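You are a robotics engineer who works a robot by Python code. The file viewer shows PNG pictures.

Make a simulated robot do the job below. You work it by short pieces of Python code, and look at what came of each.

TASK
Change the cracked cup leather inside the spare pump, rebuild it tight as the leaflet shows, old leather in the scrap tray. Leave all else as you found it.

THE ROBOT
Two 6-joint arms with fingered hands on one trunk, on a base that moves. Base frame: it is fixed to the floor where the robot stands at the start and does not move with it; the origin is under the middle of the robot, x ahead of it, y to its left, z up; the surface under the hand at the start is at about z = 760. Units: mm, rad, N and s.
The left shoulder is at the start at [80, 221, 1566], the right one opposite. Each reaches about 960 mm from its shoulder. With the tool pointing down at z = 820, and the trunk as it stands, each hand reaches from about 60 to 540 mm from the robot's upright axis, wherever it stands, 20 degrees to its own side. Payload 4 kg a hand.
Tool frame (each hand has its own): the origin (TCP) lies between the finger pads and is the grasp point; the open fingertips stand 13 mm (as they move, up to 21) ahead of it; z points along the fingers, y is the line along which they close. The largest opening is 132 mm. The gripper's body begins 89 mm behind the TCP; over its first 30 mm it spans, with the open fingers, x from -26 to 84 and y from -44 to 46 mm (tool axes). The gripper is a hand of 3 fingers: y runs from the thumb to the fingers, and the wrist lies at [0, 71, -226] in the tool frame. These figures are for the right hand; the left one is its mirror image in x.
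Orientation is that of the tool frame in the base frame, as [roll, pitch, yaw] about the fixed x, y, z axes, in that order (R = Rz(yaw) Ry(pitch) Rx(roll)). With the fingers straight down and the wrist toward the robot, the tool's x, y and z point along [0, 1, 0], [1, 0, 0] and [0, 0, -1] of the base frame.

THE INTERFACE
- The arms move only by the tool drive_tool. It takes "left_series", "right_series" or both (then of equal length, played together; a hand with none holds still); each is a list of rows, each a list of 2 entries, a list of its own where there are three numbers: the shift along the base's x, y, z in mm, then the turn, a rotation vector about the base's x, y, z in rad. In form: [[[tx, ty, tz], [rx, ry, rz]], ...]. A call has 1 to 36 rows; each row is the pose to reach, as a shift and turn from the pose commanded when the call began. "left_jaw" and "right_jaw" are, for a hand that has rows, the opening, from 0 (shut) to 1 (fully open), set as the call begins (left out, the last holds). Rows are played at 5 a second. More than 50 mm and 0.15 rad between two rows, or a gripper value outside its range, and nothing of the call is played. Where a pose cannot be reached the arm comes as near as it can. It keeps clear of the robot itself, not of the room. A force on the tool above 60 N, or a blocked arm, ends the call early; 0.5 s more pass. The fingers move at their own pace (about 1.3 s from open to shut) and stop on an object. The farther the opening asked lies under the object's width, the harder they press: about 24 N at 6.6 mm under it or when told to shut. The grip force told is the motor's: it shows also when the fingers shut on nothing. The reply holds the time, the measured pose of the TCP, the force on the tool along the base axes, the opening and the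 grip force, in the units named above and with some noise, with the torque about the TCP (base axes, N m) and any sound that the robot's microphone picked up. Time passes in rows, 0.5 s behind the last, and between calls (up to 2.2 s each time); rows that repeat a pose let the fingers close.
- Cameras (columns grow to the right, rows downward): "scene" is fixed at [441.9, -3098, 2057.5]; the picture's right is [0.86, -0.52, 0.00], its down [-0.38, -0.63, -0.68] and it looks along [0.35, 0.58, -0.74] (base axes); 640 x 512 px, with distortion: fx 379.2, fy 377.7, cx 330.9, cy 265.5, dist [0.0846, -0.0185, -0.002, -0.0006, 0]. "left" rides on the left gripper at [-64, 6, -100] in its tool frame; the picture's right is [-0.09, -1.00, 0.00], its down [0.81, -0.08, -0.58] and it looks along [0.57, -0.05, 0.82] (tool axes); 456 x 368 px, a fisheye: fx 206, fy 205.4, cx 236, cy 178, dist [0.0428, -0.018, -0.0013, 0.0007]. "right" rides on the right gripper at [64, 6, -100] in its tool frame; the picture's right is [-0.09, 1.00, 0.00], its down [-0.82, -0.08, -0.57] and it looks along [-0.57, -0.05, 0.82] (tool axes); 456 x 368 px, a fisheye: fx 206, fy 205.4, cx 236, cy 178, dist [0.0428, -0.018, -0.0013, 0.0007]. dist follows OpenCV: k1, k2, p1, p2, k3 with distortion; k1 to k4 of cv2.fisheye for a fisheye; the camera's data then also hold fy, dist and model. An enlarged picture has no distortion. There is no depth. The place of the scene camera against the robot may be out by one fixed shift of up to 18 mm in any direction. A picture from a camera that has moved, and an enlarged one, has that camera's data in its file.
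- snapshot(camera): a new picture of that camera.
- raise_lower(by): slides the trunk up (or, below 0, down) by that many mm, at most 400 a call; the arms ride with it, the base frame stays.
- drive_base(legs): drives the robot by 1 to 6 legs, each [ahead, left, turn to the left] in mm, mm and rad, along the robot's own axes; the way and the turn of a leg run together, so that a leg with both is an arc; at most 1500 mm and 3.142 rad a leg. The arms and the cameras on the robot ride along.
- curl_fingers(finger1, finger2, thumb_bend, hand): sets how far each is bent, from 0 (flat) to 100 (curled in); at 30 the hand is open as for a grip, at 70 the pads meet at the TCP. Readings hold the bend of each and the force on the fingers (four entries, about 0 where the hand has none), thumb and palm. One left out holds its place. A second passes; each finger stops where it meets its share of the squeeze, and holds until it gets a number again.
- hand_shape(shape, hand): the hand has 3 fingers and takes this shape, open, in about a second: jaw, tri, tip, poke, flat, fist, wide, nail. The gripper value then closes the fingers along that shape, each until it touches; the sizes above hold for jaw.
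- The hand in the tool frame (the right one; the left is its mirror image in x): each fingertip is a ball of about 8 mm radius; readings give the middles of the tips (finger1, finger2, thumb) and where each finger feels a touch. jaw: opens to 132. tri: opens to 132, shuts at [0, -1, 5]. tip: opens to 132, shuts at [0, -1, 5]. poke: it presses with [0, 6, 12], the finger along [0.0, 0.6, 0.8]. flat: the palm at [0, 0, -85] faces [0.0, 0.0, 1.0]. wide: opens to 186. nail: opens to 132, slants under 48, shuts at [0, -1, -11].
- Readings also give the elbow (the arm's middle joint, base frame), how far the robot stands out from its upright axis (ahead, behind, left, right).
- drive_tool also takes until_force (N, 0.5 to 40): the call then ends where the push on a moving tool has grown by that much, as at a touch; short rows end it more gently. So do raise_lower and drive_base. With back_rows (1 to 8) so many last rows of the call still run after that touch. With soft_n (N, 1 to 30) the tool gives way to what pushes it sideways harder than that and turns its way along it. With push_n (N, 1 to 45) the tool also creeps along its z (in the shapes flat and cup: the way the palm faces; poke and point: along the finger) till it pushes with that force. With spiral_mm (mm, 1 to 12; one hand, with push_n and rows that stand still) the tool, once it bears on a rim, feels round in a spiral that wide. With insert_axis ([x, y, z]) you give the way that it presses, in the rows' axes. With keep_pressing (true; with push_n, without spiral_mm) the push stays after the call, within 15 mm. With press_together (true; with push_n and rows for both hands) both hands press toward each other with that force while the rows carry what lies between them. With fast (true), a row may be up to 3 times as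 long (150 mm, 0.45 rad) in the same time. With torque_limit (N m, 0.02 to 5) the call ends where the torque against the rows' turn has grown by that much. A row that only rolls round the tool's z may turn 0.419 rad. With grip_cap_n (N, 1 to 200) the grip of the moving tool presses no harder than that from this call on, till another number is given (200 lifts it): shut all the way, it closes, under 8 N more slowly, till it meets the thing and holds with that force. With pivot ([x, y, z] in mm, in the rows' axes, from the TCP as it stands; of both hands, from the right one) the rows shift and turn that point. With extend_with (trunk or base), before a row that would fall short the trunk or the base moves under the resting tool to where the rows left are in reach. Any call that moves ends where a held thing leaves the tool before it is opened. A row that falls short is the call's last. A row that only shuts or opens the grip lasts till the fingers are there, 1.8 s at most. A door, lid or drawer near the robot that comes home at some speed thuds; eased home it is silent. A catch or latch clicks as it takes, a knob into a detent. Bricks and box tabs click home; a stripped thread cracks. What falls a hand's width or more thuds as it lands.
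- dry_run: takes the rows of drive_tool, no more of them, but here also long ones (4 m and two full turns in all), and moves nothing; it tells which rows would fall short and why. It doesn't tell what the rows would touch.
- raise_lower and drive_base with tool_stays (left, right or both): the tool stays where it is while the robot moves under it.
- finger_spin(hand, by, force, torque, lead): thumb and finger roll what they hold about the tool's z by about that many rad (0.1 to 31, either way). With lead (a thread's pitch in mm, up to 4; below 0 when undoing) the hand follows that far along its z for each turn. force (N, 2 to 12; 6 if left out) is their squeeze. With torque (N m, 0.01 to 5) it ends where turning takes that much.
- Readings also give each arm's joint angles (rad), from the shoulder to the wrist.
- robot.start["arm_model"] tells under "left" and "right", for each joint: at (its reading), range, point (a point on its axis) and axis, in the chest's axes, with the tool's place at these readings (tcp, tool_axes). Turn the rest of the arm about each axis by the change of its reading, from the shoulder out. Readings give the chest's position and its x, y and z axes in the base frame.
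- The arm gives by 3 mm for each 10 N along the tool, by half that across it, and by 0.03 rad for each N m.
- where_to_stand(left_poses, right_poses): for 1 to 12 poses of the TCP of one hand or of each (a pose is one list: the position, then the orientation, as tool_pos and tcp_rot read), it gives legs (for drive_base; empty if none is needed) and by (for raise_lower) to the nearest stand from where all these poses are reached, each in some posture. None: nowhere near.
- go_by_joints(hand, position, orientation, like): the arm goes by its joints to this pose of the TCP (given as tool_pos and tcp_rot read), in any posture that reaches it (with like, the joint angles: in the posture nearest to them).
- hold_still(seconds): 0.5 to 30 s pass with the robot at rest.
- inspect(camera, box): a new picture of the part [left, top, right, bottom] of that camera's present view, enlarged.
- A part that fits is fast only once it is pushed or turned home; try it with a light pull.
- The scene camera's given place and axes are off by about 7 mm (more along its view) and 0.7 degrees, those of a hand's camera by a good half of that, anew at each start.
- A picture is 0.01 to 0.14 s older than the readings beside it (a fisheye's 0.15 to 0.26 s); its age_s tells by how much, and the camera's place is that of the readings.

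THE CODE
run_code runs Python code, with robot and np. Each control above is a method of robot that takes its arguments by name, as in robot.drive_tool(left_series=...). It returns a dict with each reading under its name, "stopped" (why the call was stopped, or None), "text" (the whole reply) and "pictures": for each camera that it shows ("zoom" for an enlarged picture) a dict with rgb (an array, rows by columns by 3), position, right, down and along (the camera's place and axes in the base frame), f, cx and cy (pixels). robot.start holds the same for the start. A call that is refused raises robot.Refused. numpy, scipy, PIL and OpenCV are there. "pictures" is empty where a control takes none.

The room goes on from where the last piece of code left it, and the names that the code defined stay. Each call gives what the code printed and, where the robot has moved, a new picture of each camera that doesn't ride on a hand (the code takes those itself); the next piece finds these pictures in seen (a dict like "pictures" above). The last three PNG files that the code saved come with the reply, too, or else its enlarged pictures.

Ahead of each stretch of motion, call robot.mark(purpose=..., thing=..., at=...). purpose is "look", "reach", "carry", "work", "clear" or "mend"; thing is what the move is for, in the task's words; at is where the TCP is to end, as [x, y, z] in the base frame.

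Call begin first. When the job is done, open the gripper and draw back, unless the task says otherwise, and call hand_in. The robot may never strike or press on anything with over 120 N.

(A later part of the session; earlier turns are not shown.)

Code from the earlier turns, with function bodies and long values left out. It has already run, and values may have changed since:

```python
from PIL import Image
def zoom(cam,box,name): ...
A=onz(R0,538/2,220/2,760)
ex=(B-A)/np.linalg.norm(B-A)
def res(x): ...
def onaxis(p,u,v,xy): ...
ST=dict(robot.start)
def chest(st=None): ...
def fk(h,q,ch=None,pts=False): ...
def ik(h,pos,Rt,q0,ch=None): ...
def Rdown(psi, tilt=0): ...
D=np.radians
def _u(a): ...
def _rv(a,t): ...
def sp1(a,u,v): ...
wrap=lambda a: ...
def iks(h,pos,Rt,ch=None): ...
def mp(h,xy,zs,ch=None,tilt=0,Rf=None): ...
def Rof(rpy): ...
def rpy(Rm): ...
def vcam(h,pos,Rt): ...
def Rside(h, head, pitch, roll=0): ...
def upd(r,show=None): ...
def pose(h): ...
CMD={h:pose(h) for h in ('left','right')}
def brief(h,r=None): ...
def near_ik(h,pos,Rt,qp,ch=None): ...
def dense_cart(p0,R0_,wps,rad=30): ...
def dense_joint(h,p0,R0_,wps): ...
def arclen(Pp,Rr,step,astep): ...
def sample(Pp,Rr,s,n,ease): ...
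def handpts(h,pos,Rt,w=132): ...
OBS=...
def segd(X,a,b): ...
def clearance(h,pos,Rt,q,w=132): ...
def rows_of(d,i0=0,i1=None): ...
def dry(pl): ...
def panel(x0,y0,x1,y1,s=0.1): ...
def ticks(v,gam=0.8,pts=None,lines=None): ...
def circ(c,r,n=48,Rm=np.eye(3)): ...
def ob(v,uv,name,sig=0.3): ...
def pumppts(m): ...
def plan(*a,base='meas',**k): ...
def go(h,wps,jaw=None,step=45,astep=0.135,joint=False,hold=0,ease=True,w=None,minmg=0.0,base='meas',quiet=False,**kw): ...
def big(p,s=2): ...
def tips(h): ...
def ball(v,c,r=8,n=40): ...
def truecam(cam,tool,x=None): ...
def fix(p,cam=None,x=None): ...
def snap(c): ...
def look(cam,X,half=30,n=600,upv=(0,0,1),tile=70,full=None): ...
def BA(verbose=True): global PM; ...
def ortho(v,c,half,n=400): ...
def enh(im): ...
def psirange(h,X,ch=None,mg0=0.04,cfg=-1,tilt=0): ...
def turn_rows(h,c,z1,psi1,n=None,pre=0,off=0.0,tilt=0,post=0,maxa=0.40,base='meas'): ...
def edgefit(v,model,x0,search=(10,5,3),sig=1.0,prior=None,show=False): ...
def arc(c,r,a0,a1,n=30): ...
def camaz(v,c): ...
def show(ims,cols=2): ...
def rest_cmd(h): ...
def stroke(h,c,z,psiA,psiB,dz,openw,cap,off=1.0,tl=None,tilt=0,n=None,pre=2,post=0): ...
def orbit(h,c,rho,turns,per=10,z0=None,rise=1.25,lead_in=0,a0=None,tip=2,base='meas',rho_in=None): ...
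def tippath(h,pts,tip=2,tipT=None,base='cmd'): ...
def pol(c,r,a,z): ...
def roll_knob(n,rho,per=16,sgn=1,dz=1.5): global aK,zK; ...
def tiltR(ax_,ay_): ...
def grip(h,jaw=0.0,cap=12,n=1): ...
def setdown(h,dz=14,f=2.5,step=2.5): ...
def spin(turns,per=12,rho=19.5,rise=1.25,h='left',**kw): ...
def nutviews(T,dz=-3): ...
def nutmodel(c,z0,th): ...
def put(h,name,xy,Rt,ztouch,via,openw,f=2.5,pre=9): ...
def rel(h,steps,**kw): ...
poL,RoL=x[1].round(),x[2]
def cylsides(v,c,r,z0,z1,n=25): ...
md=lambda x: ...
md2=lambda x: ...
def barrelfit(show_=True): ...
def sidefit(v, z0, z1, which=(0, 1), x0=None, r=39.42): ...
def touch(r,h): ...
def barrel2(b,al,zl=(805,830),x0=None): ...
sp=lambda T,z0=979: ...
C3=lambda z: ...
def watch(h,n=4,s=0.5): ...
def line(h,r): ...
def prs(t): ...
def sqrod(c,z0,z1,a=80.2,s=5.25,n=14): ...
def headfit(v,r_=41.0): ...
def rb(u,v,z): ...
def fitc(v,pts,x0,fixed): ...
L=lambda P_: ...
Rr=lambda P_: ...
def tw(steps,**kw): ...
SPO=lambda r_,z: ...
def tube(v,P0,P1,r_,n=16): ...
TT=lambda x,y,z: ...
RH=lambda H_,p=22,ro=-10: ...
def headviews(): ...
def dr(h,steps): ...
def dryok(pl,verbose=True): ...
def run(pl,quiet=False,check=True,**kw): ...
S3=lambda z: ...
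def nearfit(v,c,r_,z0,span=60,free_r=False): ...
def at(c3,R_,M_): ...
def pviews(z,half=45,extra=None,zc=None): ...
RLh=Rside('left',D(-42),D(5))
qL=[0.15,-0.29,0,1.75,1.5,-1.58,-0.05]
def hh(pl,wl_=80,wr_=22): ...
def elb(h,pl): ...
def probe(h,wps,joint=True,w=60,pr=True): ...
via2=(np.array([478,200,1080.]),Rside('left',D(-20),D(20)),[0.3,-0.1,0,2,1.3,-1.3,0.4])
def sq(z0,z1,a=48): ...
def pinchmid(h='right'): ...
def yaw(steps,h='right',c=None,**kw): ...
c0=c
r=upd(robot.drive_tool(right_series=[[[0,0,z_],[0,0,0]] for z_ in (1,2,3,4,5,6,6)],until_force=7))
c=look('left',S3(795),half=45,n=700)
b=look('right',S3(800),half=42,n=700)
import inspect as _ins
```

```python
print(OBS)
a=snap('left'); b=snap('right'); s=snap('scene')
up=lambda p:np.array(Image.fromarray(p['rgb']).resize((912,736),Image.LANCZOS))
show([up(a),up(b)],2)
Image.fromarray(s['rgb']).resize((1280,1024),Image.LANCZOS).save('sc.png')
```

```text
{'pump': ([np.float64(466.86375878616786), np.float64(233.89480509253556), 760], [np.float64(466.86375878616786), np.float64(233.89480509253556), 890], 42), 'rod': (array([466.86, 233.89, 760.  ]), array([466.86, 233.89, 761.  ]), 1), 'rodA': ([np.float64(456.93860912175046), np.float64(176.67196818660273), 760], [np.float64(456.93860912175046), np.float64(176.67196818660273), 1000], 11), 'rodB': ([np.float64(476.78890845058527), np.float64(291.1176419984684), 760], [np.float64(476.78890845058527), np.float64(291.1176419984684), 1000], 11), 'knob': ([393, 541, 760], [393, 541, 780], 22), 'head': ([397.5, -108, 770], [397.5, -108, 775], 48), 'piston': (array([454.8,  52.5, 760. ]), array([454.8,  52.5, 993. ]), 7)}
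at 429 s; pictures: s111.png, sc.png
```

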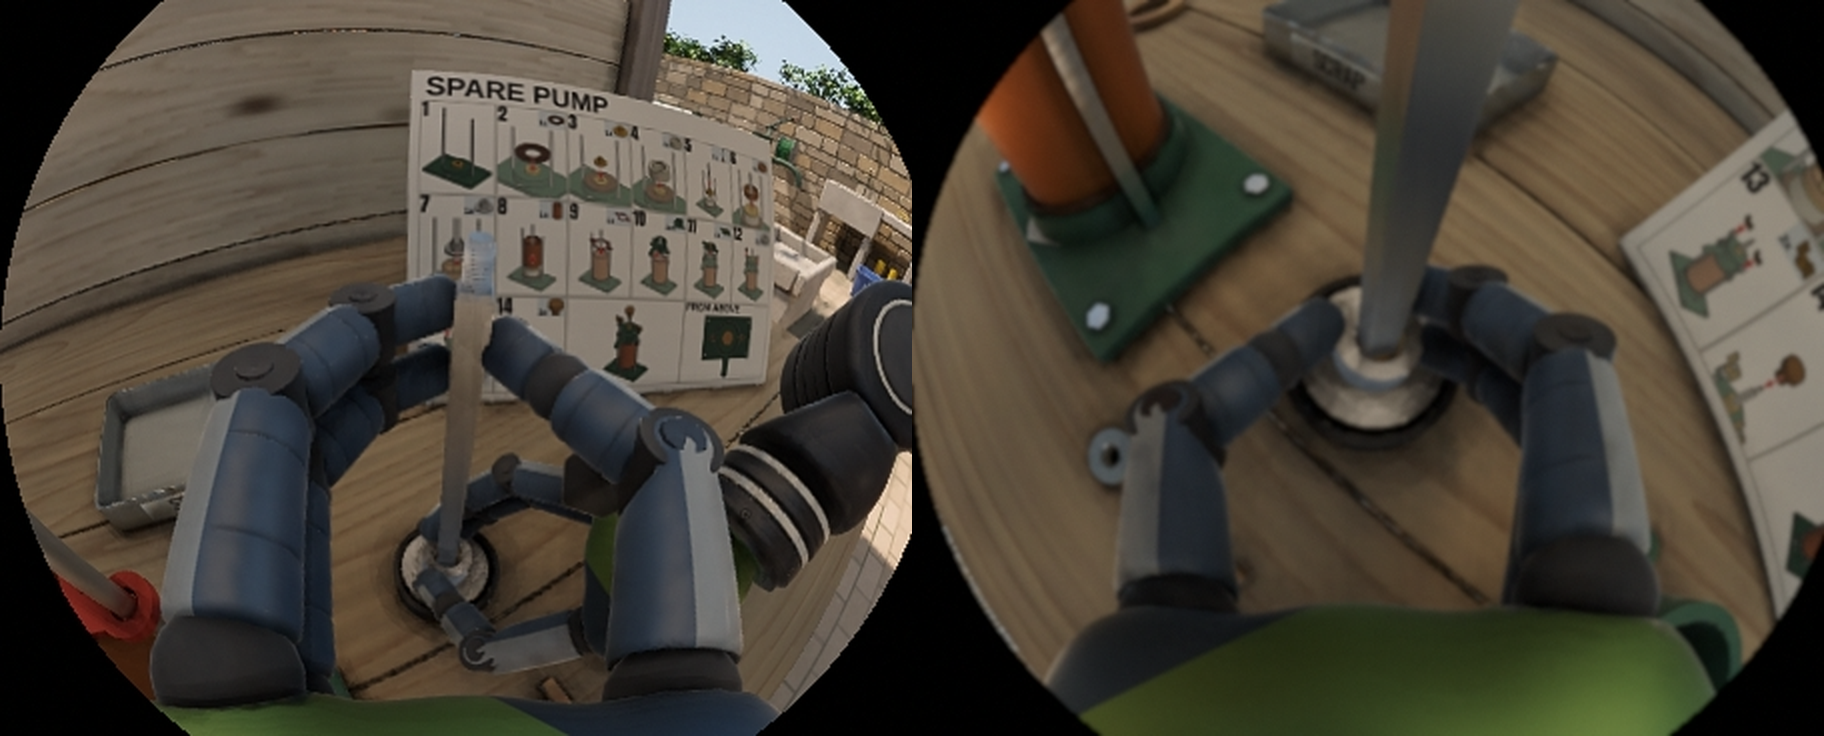

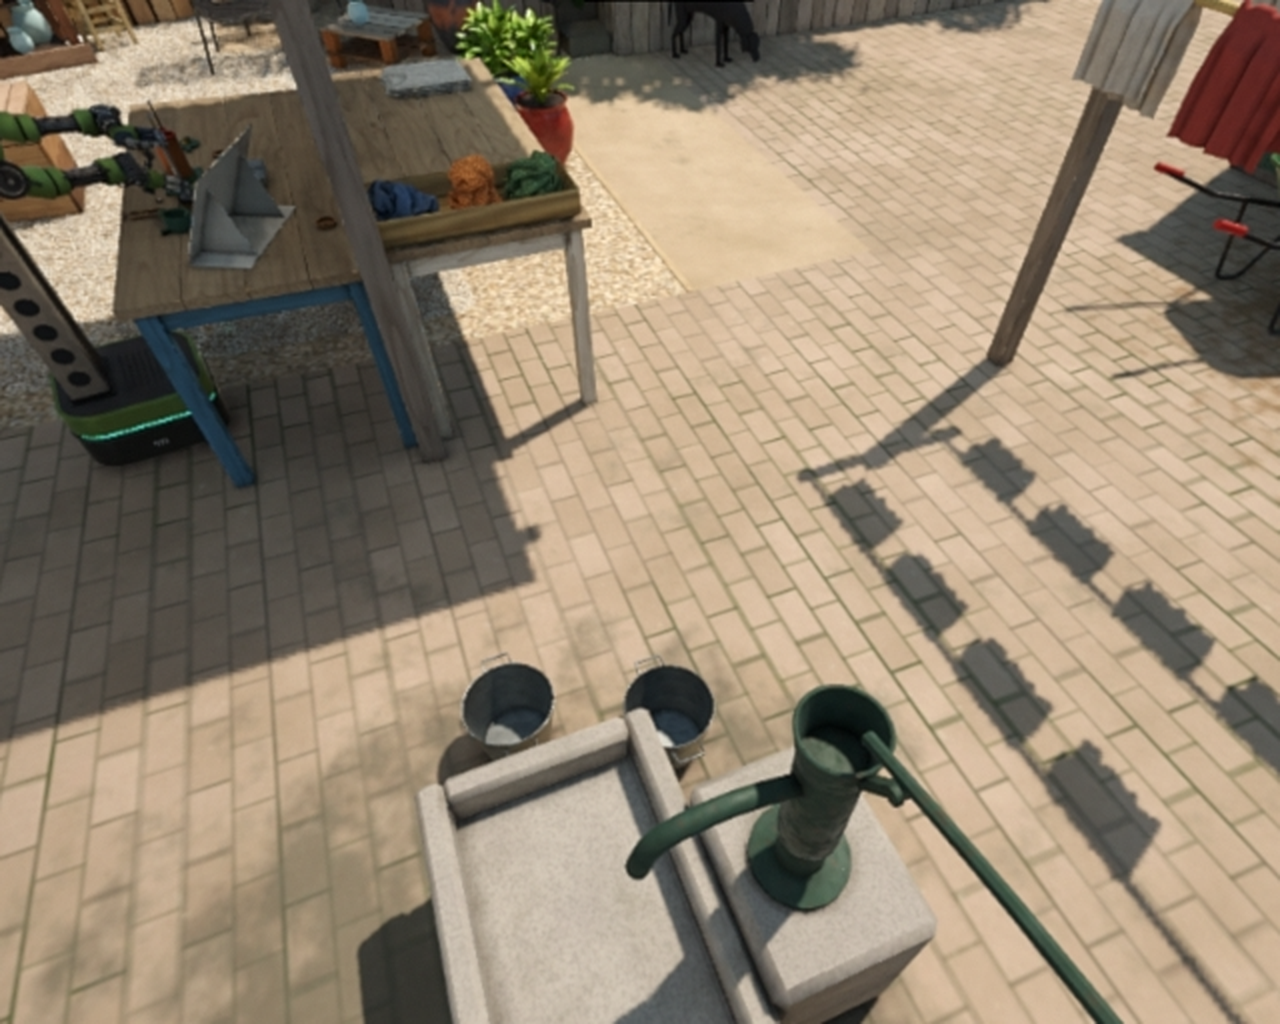

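```python
pr0,Rr0=pose('right'); pl0,Rl0=pose('left')
pl=plan(right=[(pr0+[0,0,130],Rr0)],step=12,w=22); print([int(p[2]) for p in pl['right']['P']]); print(hh(pl,wl_=12))
print(poL,RoL,via2, qL)
print(tips('right'),tips('left'))
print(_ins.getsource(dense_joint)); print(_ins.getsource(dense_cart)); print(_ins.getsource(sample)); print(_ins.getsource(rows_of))
print(ST['left_joint angles'],ST['right_joint angles'])
pl,ok=probe('right',[(pr0+[0,0,225],Rr0)],joint=False,w=22)
```

```text
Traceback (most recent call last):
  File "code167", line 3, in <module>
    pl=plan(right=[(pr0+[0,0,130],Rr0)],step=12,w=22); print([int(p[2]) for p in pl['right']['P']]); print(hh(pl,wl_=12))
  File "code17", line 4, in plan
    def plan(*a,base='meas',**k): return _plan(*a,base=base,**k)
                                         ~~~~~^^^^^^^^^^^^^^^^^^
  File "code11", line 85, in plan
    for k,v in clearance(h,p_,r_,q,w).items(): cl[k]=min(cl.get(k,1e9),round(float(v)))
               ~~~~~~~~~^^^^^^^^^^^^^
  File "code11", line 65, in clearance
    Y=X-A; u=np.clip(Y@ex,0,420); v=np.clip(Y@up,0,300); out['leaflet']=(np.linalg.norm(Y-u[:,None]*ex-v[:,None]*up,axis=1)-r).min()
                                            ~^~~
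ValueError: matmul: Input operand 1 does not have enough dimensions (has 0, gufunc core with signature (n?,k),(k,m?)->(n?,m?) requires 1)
at 429 s; pictures: none, as the robot has not moved
```

```python
print(A,ex)
upz=up
up=np.array([127.,-87,1022-A[2]]); up-=ex*(up@ex); up/=np.linalg.norm(up); print(up)
pr0,Rr0=pose('right'); pl0,Rl0=pose('left')
pl=plan(right=[(pr0+[0,0,130],Rr0)],step=12,w=22); print([int(p[2]) for p in pl['right']['P']]); print(hh(pl,wl_=12))
print(poL,RoL,via2, qL)
print(tips('right'),tips('left'))
print(ST['left_joint angles'],ST['right_joint angles'])
pl,ok=probe('right',[(pr0+[0,0,225],Rr0)],joint=False,w=22)
```

```text
[592.82 -23.57 760.  ] [-0.56 -0.83  0.  ]
[ 0.42 -0.28  0.86]
right rows 13 min margin 0.53@12 max dq 0.04 q [-0.48 -0.24  0.    2.04  0.76 -1.16  0.93] {'piston': 3, 'table': 38}
[816, 827, 838, 849, 860, 871, 882, 893, 904, 915, 926, 935, 940]
[1, -8, -17, -20, -17, -8, -7, -8, -6, -2, -1, 0, -1]
[414. 421. 983.] [[-0.2  -0.75  0.63]
 [-0.97  0.09 -0.2 ]
 [ 0.1  -0.65 -0.75]] (array([ 478.,  200., 1080.]), array([[-0.32,  0.34,  0.88],
       [ 0.12,  0.94, -0.32],
       [-0.94,  0.  , -0.34]]), [0.3, -0.1, 0, 2, 1.3, -1.3, 0.4]) [0.15, -0.29, 0, 1.75, 1.5, -1.58, -0.05]
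[[468.28  51.99 819.42]
 [463.36  36.49 800.66]
 [447.8   69.73 805.38]] [[463.42  59.28 970.82]
 [461.55  60.45 947.62]
 [446.71  45.66 960.04]]
[0.145, -0.326, 0.0, 1.798, 1.503, -1.571, -0.047] [-0.483, -0.227, 0.0, 1.644, 0.927, -0.906, 0.604]
  ok 7 {'pump': 112, 'rod': 166, 'rodA': 85, 'rodB': 201, 'knob': 437, 'head': 77, 'piston': 3, 'table': 54, 'leaflet': 145} 0.31
at 429 s; pictures: scene
```

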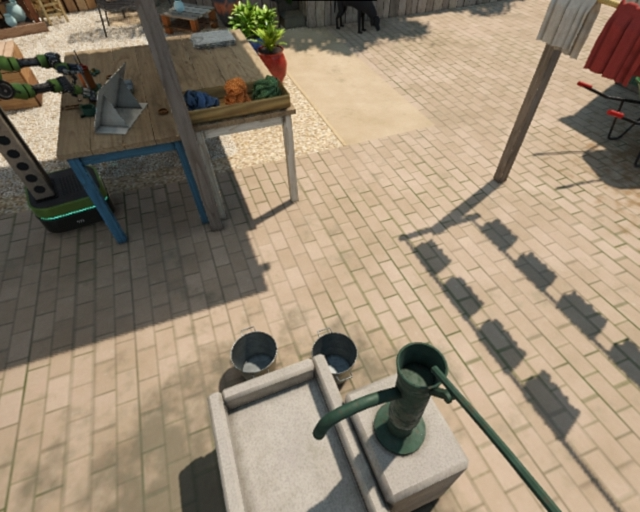

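```python
print(RLh)
for wp in ([(pl0+[0,0,60],Rl0),(pl0+[2,3,92],Rl0),via2],[(pl0+[0,0,55],Rl0),(np.array([458,85,1050.]),Rside('left',D(-38),D(8))),via2]):
    pl,ok=probe('left',wp,joint=True,w=24); print(np.array(pl['left']['P']).round(0).tolist(), hh(pl,wl_=24))
```

```text
[[-0.06  0.67  0.74]
 [ 0.06  0.74 -0.67]
 [-1.    0.   -0.09]]
  ok 7 {'pump': 82, 'rod': 223, 'rodA': 32, 'rodB': 67, 'knob': 289, 'head': 201, 'piston': 4, 'table': 186, 'leaflet': 232} 0.28
[[451.0, 55.0, 984.0], [452.0, 56.0, 1029.0], [456.0, 68.0, 1071.0], [466.0, 107.0, 1089.0], [474.0, 149.0, 1089.0], [477.0, 183.0, 1084.0], [478.0, 200.0, 1080.0]] [30, 74, 118, 145, 162, 174, 181]
  ok 7 {'pump': 79, 'rod': 220, 'rodA': 31, 'rodB': 67, 'knob': 286, 'head': 199, 'piston': 4, 'table': 183, 'leaflet': 230} 0.28
[[452.0, 56.0, 981.0], [452.0, 56.0, 1021.0], [457.0, 82.0, 1048.0], [465.0, 117.0, 1066.0], [472.0, 155.0, 1076.0], [476.0, 185.0, 1079.0], [478.0, 200.0, 1080.0]] [27, 66, 99, 127, 152, 172, 181]
at 429 s; pictures: scene
```

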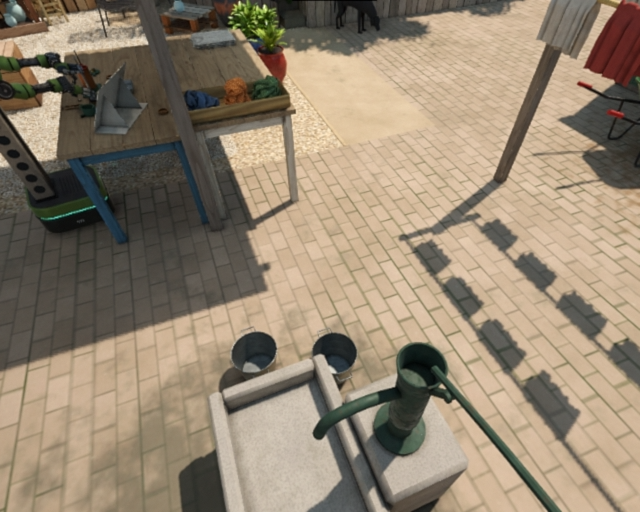

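```python
robot.mark(purpose='clear',thing='piston rod',at=[478,200,1080])
r=upd(robot.drive_tool(left_series=[[[0,0,0],[0,0,0]]],left_jaw=26/132)); line('left',r); line('right',r)
pl,ok=probe('left',[(pl0+[0,0,58],Rl0),(np.array([458,85,1052.]),Rside('left',D(-38),D(8))),via2],joint=True,w=26)
assert ok
r=run(pl); line('right',r)
v1=look('left',S3(800),45,800); v2=look('right',S3(795),45,800); v3=look('left',S3(890),130,800)
show([ticks(v1,lines=[circ(S3(789.5),32.5)]),ticks(v2,lines=[circ(S3(789.5),32.5)]),ticks(v3,pts=[S3(993),S3(979)])],3)
```

```text
430.5 [451.3, 55.3, 959.0] F [-0.4, 0.3, 0.5] mean [0.1, 0.01, 0.96] T [0.02, -0.01, -0.01] w 24.9 gf 0.1 ff [0.0, 0.1, 0.1, 0.0, 0.0, 0.1]   
430.5 [454.5, 55.0, 810.1] F [0.3, 0.4, -2.0] mean [0.22, -0.2, -2.71] T [0.0, 0.03, 0.02] w 19.8 gf 11.1 ff [1.4, 8.9, 0.1, 0.0, 9.3, 0.0] [[9.1, 6.8, -0.2], [-9.8, 14.8, 5.7], [-1.3, -10.4, 4.4]]  
  ok 7 {'pump': 79, 'rod': 220, 'rodA': 31, 'rodB': 67, 'knob': 286, 'head': 198, 'piston': 4, 'table': 183, 'leaflet': 230} 0.28
left t 432.5 pos [ 479.2  201.2 1080.4] rpy [-179.8   69.9  160.1] F [0.3, 0.9, -0.4] T [0.01, 0.02, 0.01] w 25.6 gf 0.0 ff [0.0, 0.1, 0.1, 0.1, 0.1, 0.0] | stopped: None
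   ["left joints allow a turn about the tool's z of: [3.84, -0.698]", 'stops so far: 2, the hardest at 91 N']
432.5 [454.6, 55.1, 810.0] F [0.2, 0.6, -1.5] mean  T [0.01, 0.03, 0.04] w 20.3 gf 11.7 ff [2.0, 8.6, 0.0, 0.1, 9.2, 0.1] [[10.1, 7.0, -1.3], [-11.0, 14.0, 4.6], [-0.3, -10.9, 4.0]]  
scaled 0.8125
at 433 s; pictures: scene, s112.png
```

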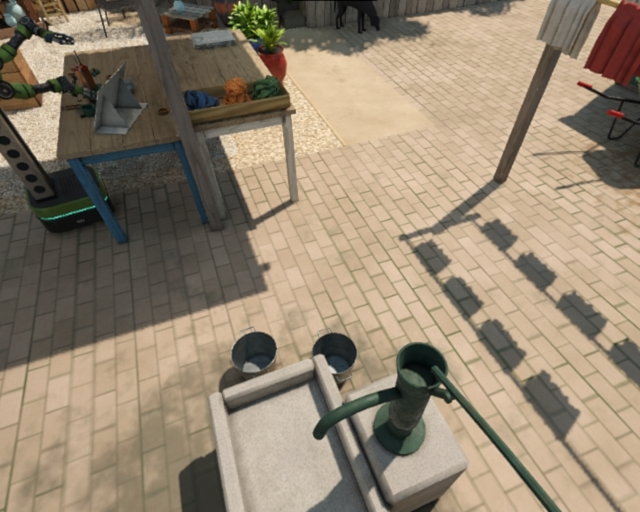

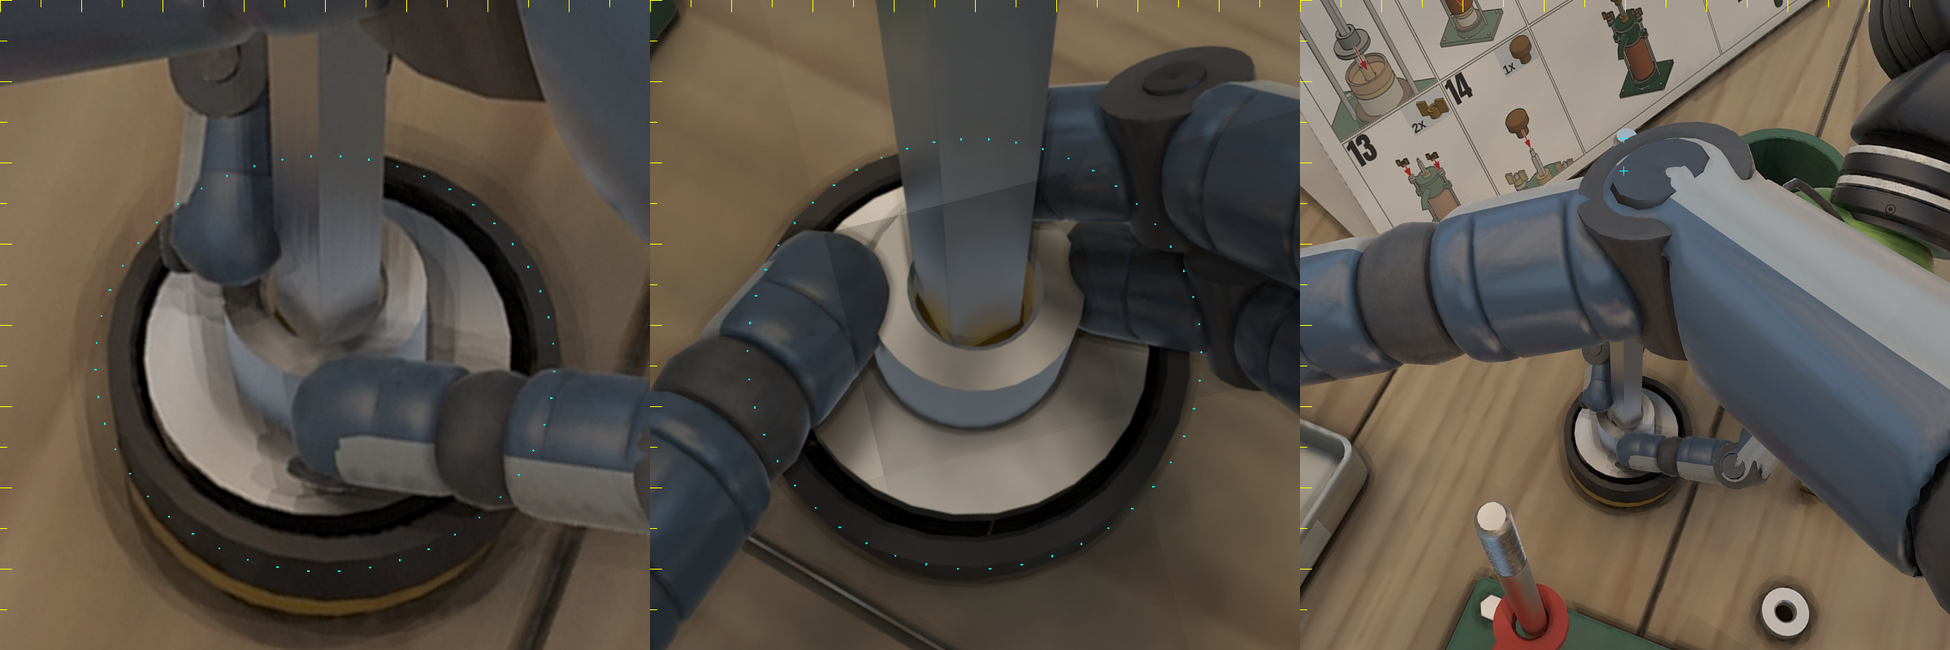

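```python
robot.mark(purpose='carry',thing='follower',at=[454.5,55,1030])
r=upd(robot.drive_tool(right_series=[[[0,0,5.*(i+1)],[0,0,0]] for i in range(7)],until_force=3)); line('right',r)
v1=look('left',S3(800),55,800); v2=look('right',S3(810),55,800)
show([ticks(v1,lines=[circ(S3(789.5),32.5)]),ticks(v2,lines=[circ(S3(789.5),32.5)])],2)
```

```text
434.4 [453.7, 54.8, 844.9] F [1.0, -0.8, -2.9] mean  T [0.02, 0.03, 0.01] w 20.1 gf 12.0 ff [1.2, 9.2, 0.0, 0.1, 9.7, 0.1] [[8.8, 7.6, -2.4], [-9.8, 13.8, 4.8], [-1.4, -10.6, 4.1]]
at 434 s; pictures: scene, s113.png
```

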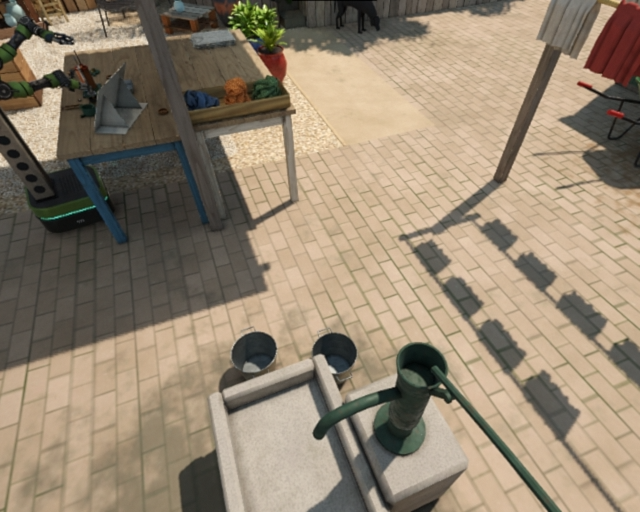

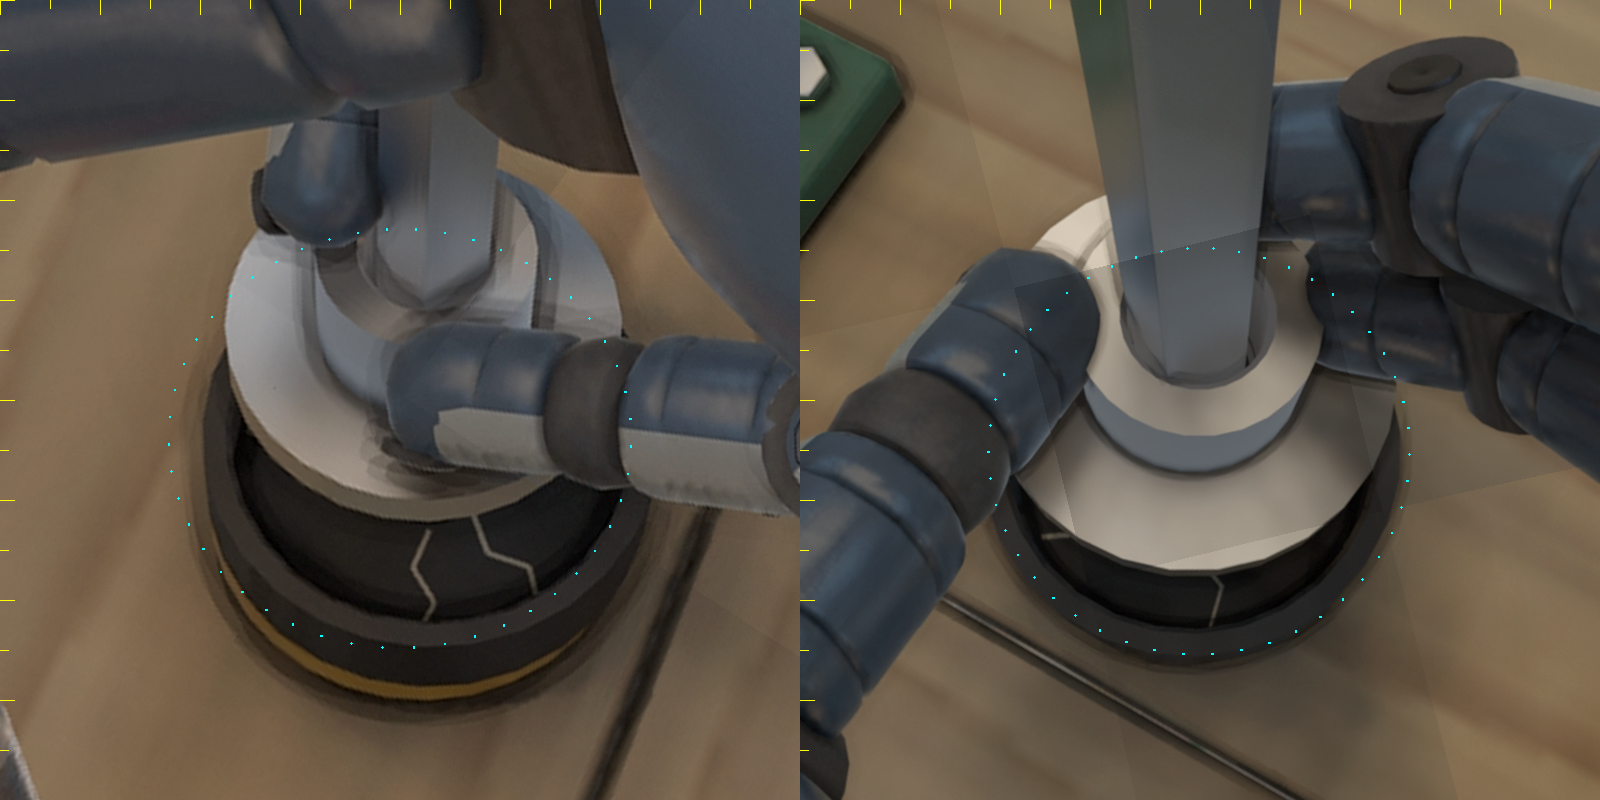

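```python
v1=look('left',S3(900),130,900); v2=look('right',S3(900),110,900); v3=look('left',S3(990),30,900)
ax=[S3(z) for z in range(800,994,8)]
show([ticks(v1,lines=[circ(S3(789.5),32.5),circ(S3(764),31.5),ax]),ticks(v2,lines=[circ(S3(789.5),32.5),ax]),ticks(v3,lines=[circ(S3(993),4)])],3)
r=upd(robot.hold_still(seconds=0.5)) if False else None
```

```text
scaled 0.7222222222222222
at 434 s; pictures: s114.png
```

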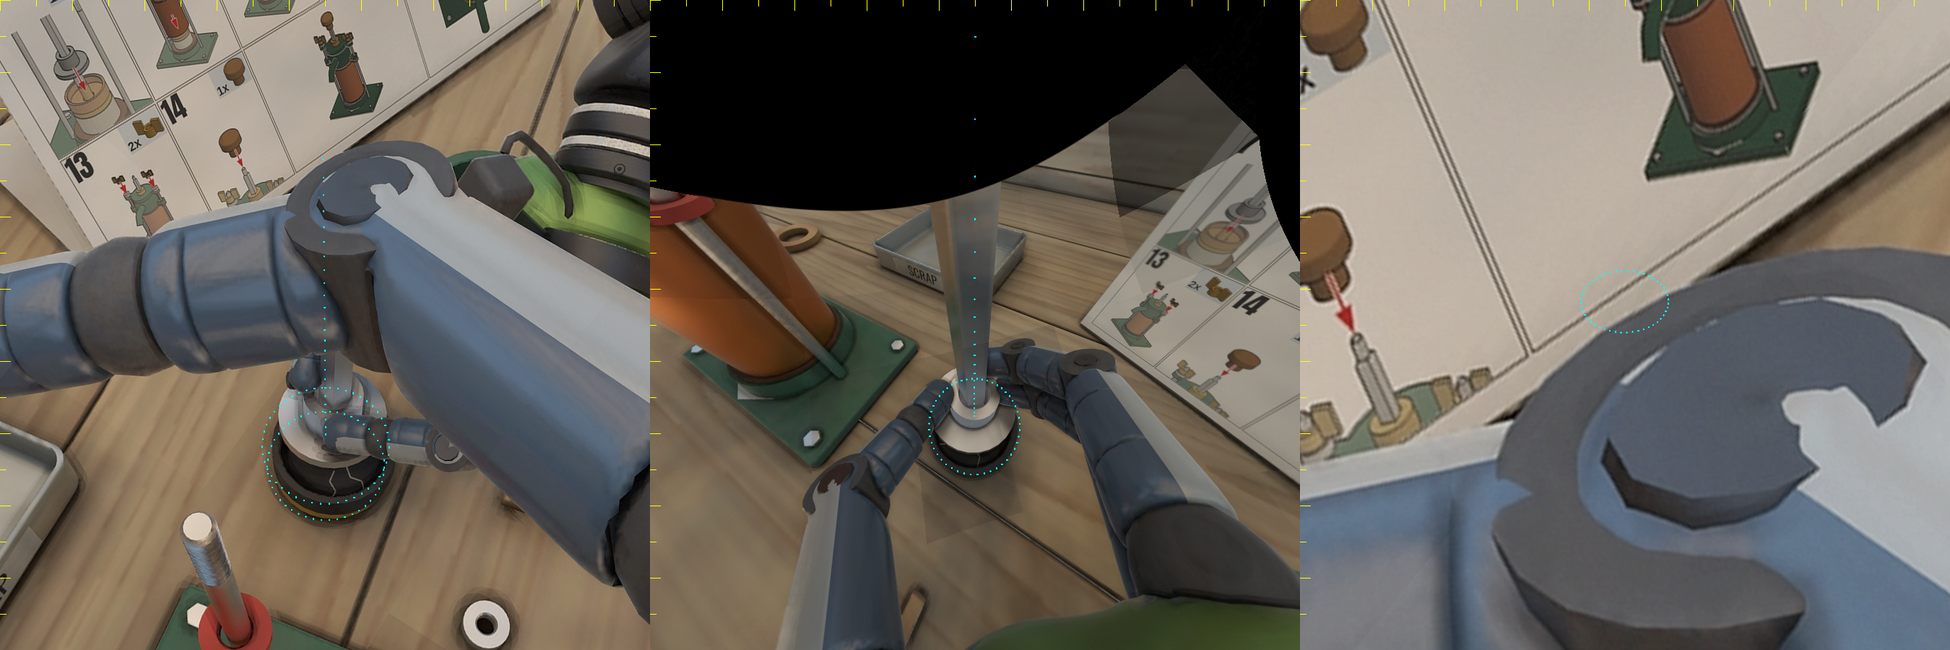

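```python
rows=[[[min(4.5,1.5*(i+1)),min(1.0,0.33*(i+1)),8.*(i+1)],[0,0,0]] for i in range(14)]
r=upd(robot.drive_tool(right_series=rows,until_force=3.5)); line('right',r)
v1=look('left',S3(790),55,800); v2=look('right',S3(945),55,800); v3=look('left',S3(970),60,800)
ax=[S3(z) for z in range(800,994,8)]
show([ticks(v1,lines=[circ(S3(789.5),32.5),circ(S3(764),31.5),ax]),ticks(v2,lines=[circ(S3(789.5),32.5),ax]),ticks(v3,lines=[circ(S3(993),4),ax])],3)
```

```text
439.5 [458.7, 53.8, 956.9] F [-0.3, -0.6, -3.3] mean  T [-0.01, 0.0, -0.02] w 19.7 gf 12.3 ff [0.6, 9.4, 0.0, 0.0, 10.1, 0.0] [[8.8, 7.1, -3.5], [-9.1, 12.6, 5.2], [-1.5, -11.1, 3.7]]  
scaled 0.8125
at 440 s; pictures: scene, s115.png
```

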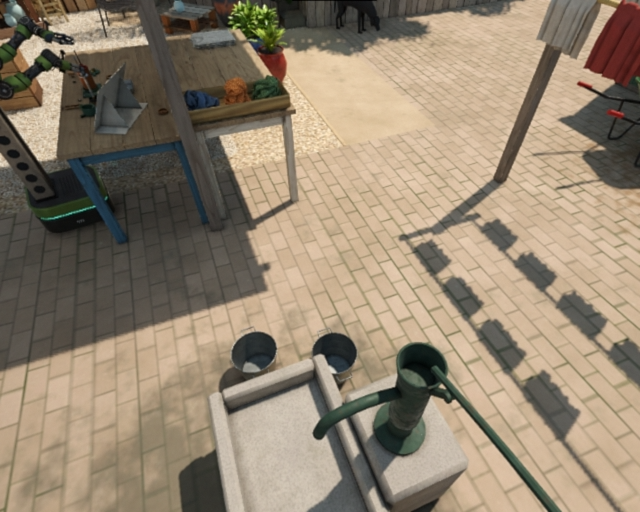

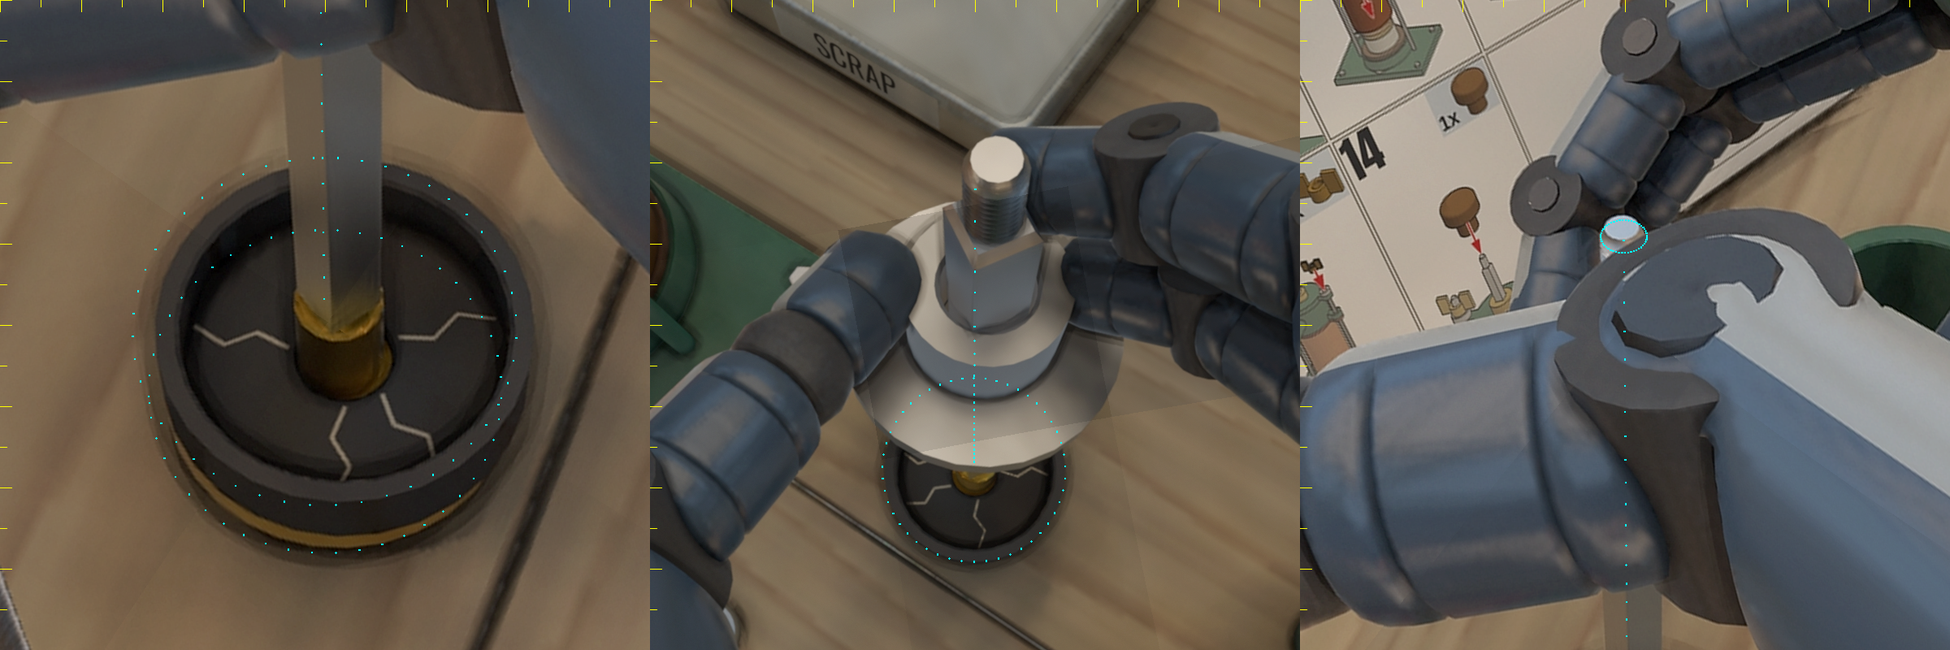

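```python
pr1,Rr1=pose('right'); print(Rr1)
for xy in ((525,-12),(535,0),(515,-20)):
  for H_ in (28,20):
    Rp=RH(H_,36,-12)
    wp=[(pr1+[0,0,82],Rr1,8),([xy[0],xy[1],1025],Rp,45),([xy[0],xy[1],800],Rp)]
    pl,ok=probe('right',wp,joint=False,w=45); print(xy,H_,min(hh(pl,26,22)))
v=look('left',[520,0,760],130,900); show([ticks(v,lines=[circ([525,-12,760],26),circ([535,0,760],26)])],1)
```

```text
[[ 0.41  0.57  0.71]
 [ 0.46 -0.81  0.38]
 [ 0.79  0.17 -0.59]]
  ok 10 {'pump': 126, 'rod': 214, 'rodA': 78, 'rodB': 194, 'knob': 472, 'head': 20, 'piston': 13, 'table': 24, 'leaflet': 37} 0.34
(525, -12) 28 91
  ok 10 {'pump': 126, 'rod': 207, 'rodA': 78, 'rodB': 194, 'knob': 472, 'head': 24, 'piston': 13, 'table': 24, 'leaflet': 39} 0.34
(525, -12) 20 91
  ok 10 {'pump': 126, 'rod': 203, 'rodA': 78, 'rodB': 194, 'knob': 472, 'head': 29, 'piston': 13, 'table': 24, 'leaflet': 35} 0.34
(535, 0) 28 91
  ok 10 {'pump': 126, 'rod': 196, 'rodA': 78, 'rodB': 194, 'knob': 472, 'head': 34, 'piston': 13, 'table': 24, 'leaflet': 37} 0.34
(535, 0) 20 91
  ok 10 {'pump': 126, 'rod': 222, 'rodA': 78, 'rodB': 194, 'knob': 472, 'head': 13, 'piston': 13, 'table': 24, 'leaflet': 40} 0.34
(515, -20) 28 91
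  ok 10 {'pump': 126, 'rod': 215, 'rodA': 78, 'rodB': 194, 'knob': 472, 'head': 17, 'piston': 13, 'table': 24, 'leaflet': 42} 0.33
(515, -20) 20 91
at 440 s; pictures: scene, s116.png
```

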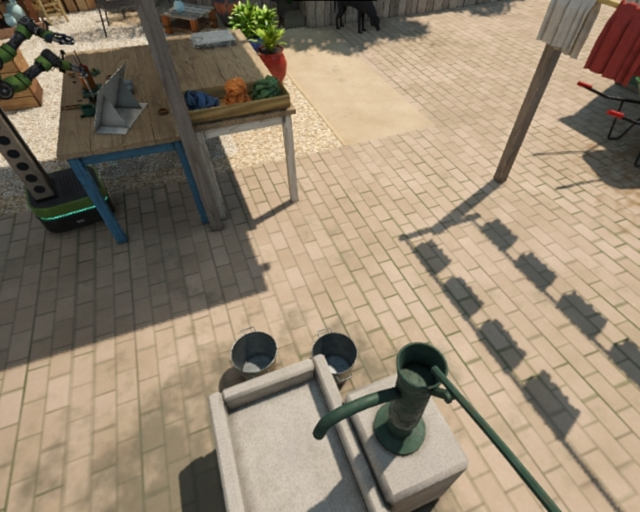

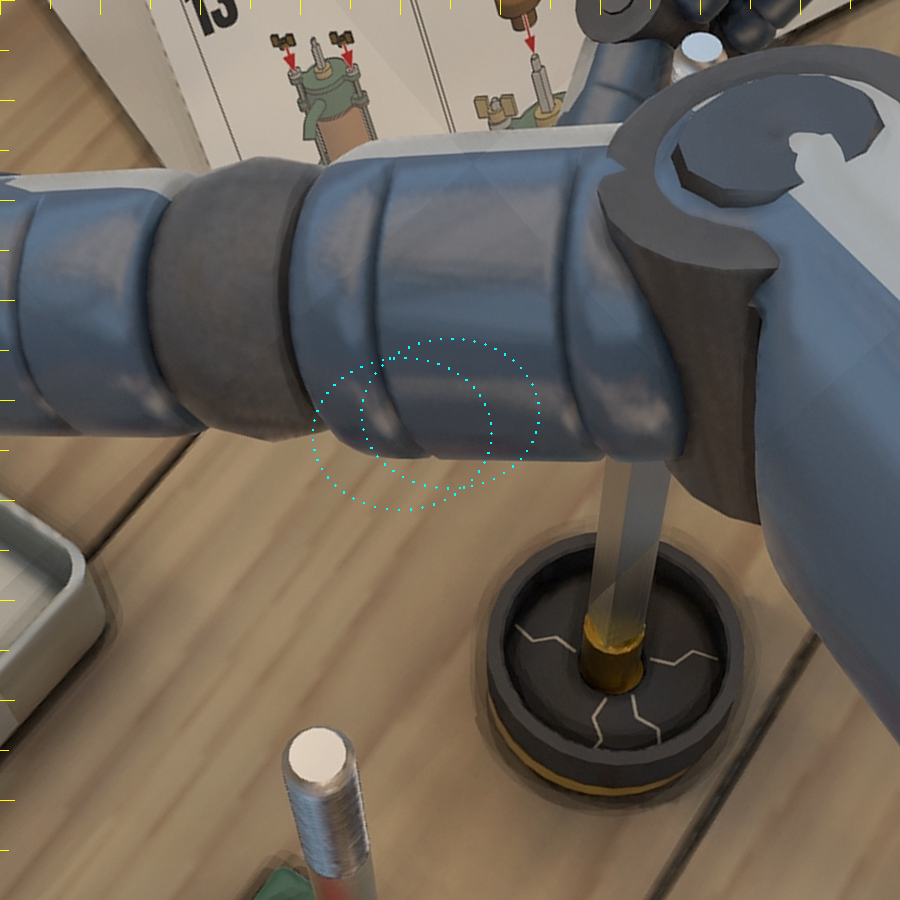

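```python
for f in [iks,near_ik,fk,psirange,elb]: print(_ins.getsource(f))
for k,v in ST.items():
    if 'left' not in k and 'right_' not in k: print(k,v)
print(robot.start['arm_model']['right'])
z1=zoom('scene',[60,40,220,168],'z1.png'); z2=zoom('scene',[0,100,260,260],'z2.png')
```

```text
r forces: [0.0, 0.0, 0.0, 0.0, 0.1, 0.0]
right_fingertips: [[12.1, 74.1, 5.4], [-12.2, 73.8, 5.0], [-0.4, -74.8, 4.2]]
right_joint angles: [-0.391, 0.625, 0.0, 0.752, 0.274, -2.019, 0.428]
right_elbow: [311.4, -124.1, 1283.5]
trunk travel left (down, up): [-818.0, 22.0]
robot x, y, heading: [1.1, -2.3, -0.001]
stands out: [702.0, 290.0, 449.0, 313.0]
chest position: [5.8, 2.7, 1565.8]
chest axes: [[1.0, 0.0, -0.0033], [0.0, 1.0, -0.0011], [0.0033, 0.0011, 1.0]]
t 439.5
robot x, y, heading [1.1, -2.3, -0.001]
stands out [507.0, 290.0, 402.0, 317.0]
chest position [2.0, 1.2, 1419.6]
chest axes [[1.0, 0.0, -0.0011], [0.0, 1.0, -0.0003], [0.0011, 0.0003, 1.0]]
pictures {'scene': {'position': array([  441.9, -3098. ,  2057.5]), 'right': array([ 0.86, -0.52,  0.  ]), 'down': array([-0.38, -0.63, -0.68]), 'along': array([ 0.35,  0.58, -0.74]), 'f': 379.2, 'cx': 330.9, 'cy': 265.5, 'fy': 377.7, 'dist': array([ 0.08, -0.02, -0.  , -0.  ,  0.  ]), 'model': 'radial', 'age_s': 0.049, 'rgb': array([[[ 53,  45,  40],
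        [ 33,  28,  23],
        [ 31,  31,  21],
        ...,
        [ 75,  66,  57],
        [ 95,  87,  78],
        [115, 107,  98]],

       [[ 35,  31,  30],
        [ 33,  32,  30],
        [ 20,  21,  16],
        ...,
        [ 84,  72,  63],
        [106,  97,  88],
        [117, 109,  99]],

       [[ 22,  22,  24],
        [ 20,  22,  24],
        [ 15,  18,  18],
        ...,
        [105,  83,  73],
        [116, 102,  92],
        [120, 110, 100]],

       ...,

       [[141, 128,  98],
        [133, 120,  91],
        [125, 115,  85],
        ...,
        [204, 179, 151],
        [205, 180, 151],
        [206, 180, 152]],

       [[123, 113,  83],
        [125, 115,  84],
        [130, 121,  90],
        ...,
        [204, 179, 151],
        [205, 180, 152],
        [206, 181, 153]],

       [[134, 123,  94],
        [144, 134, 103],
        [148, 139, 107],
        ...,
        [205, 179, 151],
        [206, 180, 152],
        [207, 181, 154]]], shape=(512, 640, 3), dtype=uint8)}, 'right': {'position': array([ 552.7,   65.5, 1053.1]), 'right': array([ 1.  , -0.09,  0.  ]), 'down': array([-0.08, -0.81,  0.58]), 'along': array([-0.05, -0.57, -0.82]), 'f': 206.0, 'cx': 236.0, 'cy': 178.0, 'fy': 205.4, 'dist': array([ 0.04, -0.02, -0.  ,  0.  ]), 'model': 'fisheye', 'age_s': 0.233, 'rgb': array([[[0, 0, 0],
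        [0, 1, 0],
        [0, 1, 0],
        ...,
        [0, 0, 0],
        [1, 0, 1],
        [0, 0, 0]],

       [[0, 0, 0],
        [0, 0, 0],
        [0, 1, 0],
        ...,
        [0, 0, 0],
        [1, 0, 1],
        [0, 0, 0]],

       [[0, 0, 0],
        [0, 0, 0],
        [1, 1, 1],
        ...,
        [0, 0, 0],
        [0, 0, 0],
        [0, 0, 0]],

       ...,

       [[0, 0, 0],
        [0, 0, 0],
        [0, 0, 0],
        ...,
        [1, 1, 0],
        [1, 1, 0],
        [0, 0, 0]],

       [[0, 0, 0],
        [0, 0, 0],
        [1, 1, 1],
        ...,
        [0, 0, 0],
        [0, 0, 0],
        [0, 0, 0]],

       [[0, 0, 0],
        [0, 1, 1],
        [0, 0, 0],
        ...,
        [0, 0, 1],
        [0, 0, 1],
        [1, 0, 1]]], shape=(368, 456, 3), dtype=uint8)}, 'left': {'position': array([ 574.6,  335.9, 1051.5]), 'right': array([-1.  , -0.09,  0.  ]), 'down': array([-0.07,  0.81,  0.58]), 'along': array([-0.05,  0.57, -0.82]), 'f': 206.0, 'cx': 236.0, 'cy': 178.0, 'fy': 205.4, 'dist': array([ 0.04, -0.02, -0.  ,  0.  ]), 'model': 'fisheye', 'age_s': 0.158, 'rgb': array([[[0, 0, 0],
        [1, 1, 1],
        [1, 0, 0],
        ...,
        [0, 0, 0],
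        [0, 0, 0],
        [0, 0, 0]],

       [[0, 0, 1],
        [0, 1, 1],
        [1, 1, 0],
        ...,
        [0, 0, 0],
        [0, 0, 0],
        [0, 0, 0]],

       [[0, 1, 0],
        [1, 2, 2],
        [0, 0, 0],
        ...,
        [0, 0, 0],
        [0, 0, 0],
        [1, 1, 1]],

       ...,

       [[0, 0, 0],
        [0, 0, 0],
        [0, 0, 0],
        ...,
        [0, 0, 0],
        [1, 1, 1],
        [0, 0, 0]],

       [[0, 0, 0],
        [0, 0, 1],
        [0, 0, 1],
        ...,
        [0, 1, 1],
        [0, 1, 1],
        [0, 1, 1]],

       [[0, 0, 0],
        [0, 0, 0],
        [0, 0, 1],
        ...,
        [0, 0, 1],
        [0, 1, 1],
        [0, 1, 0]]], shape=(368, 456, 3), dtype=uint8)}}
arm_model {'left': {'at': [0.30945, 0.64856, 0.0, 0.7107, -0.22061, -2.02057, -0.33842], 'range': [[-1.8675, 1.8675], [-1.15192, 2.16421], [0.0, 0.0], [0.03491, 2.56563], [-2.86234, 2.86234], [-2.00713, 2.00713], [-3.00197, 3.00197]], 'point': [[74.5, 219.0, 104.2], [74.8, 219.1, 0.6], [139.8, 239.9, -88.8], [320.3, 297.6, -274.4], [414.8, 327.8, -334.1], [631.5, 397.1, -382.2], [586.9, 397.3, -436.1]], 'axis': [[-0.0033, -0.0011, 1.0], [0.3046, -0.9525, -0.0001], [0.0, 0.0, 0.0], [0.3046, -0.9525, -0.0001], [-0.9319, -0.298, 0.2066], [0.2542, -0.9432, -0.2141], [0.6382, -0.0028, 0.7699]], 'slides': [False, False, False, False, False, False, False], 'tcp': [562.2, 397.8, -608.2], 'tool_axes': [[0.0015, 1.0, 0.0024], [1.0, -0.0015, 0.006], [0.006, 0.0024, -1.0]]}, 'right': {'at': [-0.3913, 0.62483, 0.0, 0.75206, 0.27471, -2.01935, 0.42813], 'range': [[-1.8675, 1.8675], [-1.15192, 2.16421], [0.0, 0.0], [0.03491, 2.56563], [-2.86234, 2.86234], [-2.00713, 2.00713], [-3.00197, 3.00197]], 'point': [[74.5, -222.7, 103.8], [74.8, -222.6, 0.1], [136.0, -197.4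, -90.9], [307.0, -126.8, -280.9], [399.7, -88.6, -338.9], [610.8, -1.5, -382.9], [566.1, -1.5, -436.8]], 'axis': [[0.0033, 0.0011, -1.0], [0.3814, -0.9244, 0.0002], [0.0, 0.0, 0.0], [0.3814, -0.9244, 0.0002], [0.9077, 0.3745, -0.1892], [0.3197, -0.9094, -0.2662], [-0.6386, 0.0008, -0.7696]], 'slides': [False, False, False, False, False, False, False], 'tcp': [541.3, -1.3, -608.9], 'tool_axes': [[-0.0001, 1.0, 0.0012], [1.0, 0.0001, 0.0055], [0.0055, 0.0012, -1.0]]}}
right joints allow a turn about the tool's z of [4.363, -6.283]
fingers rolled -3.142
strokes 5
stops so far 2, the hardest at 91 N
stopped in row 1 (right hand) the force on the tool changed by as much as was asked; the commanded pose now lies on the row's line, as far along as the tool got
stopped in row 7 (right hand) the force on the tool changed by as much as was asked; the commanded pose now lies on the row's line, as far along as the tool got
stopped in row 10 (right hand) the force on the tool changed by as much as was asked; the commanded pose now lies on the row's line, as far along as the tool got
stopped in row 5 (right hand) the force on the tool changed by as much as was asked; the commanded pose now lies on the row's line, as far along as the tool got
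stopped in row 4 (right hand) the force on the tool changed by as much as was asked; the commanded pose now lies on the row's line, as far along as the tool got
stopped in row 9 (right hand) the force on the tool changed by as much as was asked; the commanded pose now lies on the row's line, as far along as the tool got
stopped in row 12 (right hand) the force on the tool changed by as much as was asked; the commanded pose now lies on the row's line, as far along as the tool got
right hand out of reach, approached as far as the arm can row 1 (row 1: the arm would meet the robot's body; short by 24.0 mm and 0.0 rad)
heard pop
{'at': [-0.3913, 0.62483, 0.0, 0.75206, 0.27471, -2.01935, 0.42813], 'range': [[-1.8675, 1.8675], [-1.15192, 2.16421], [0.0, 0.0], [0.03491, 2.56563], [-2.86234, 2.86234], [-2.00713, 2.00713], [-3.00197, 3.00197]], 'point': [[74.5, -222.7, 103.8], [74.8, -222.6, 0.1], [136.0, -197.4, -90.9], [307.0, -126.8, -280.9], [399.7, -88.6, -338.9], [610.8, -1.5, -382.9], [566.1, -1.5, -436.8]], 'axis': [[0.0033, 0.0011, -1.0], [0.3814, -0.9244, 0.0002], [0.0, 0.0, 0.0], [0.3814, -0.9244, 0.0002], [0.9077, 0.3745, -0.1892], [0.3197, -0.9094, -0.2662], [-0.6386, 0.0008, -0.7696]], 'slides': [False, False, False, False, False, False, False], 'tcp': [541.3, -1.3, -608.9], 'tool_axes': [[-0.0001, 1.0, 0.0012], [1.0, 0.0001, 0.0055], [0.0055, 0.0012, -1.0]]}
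at 440 s; pictures: z1.png, z2.png
```

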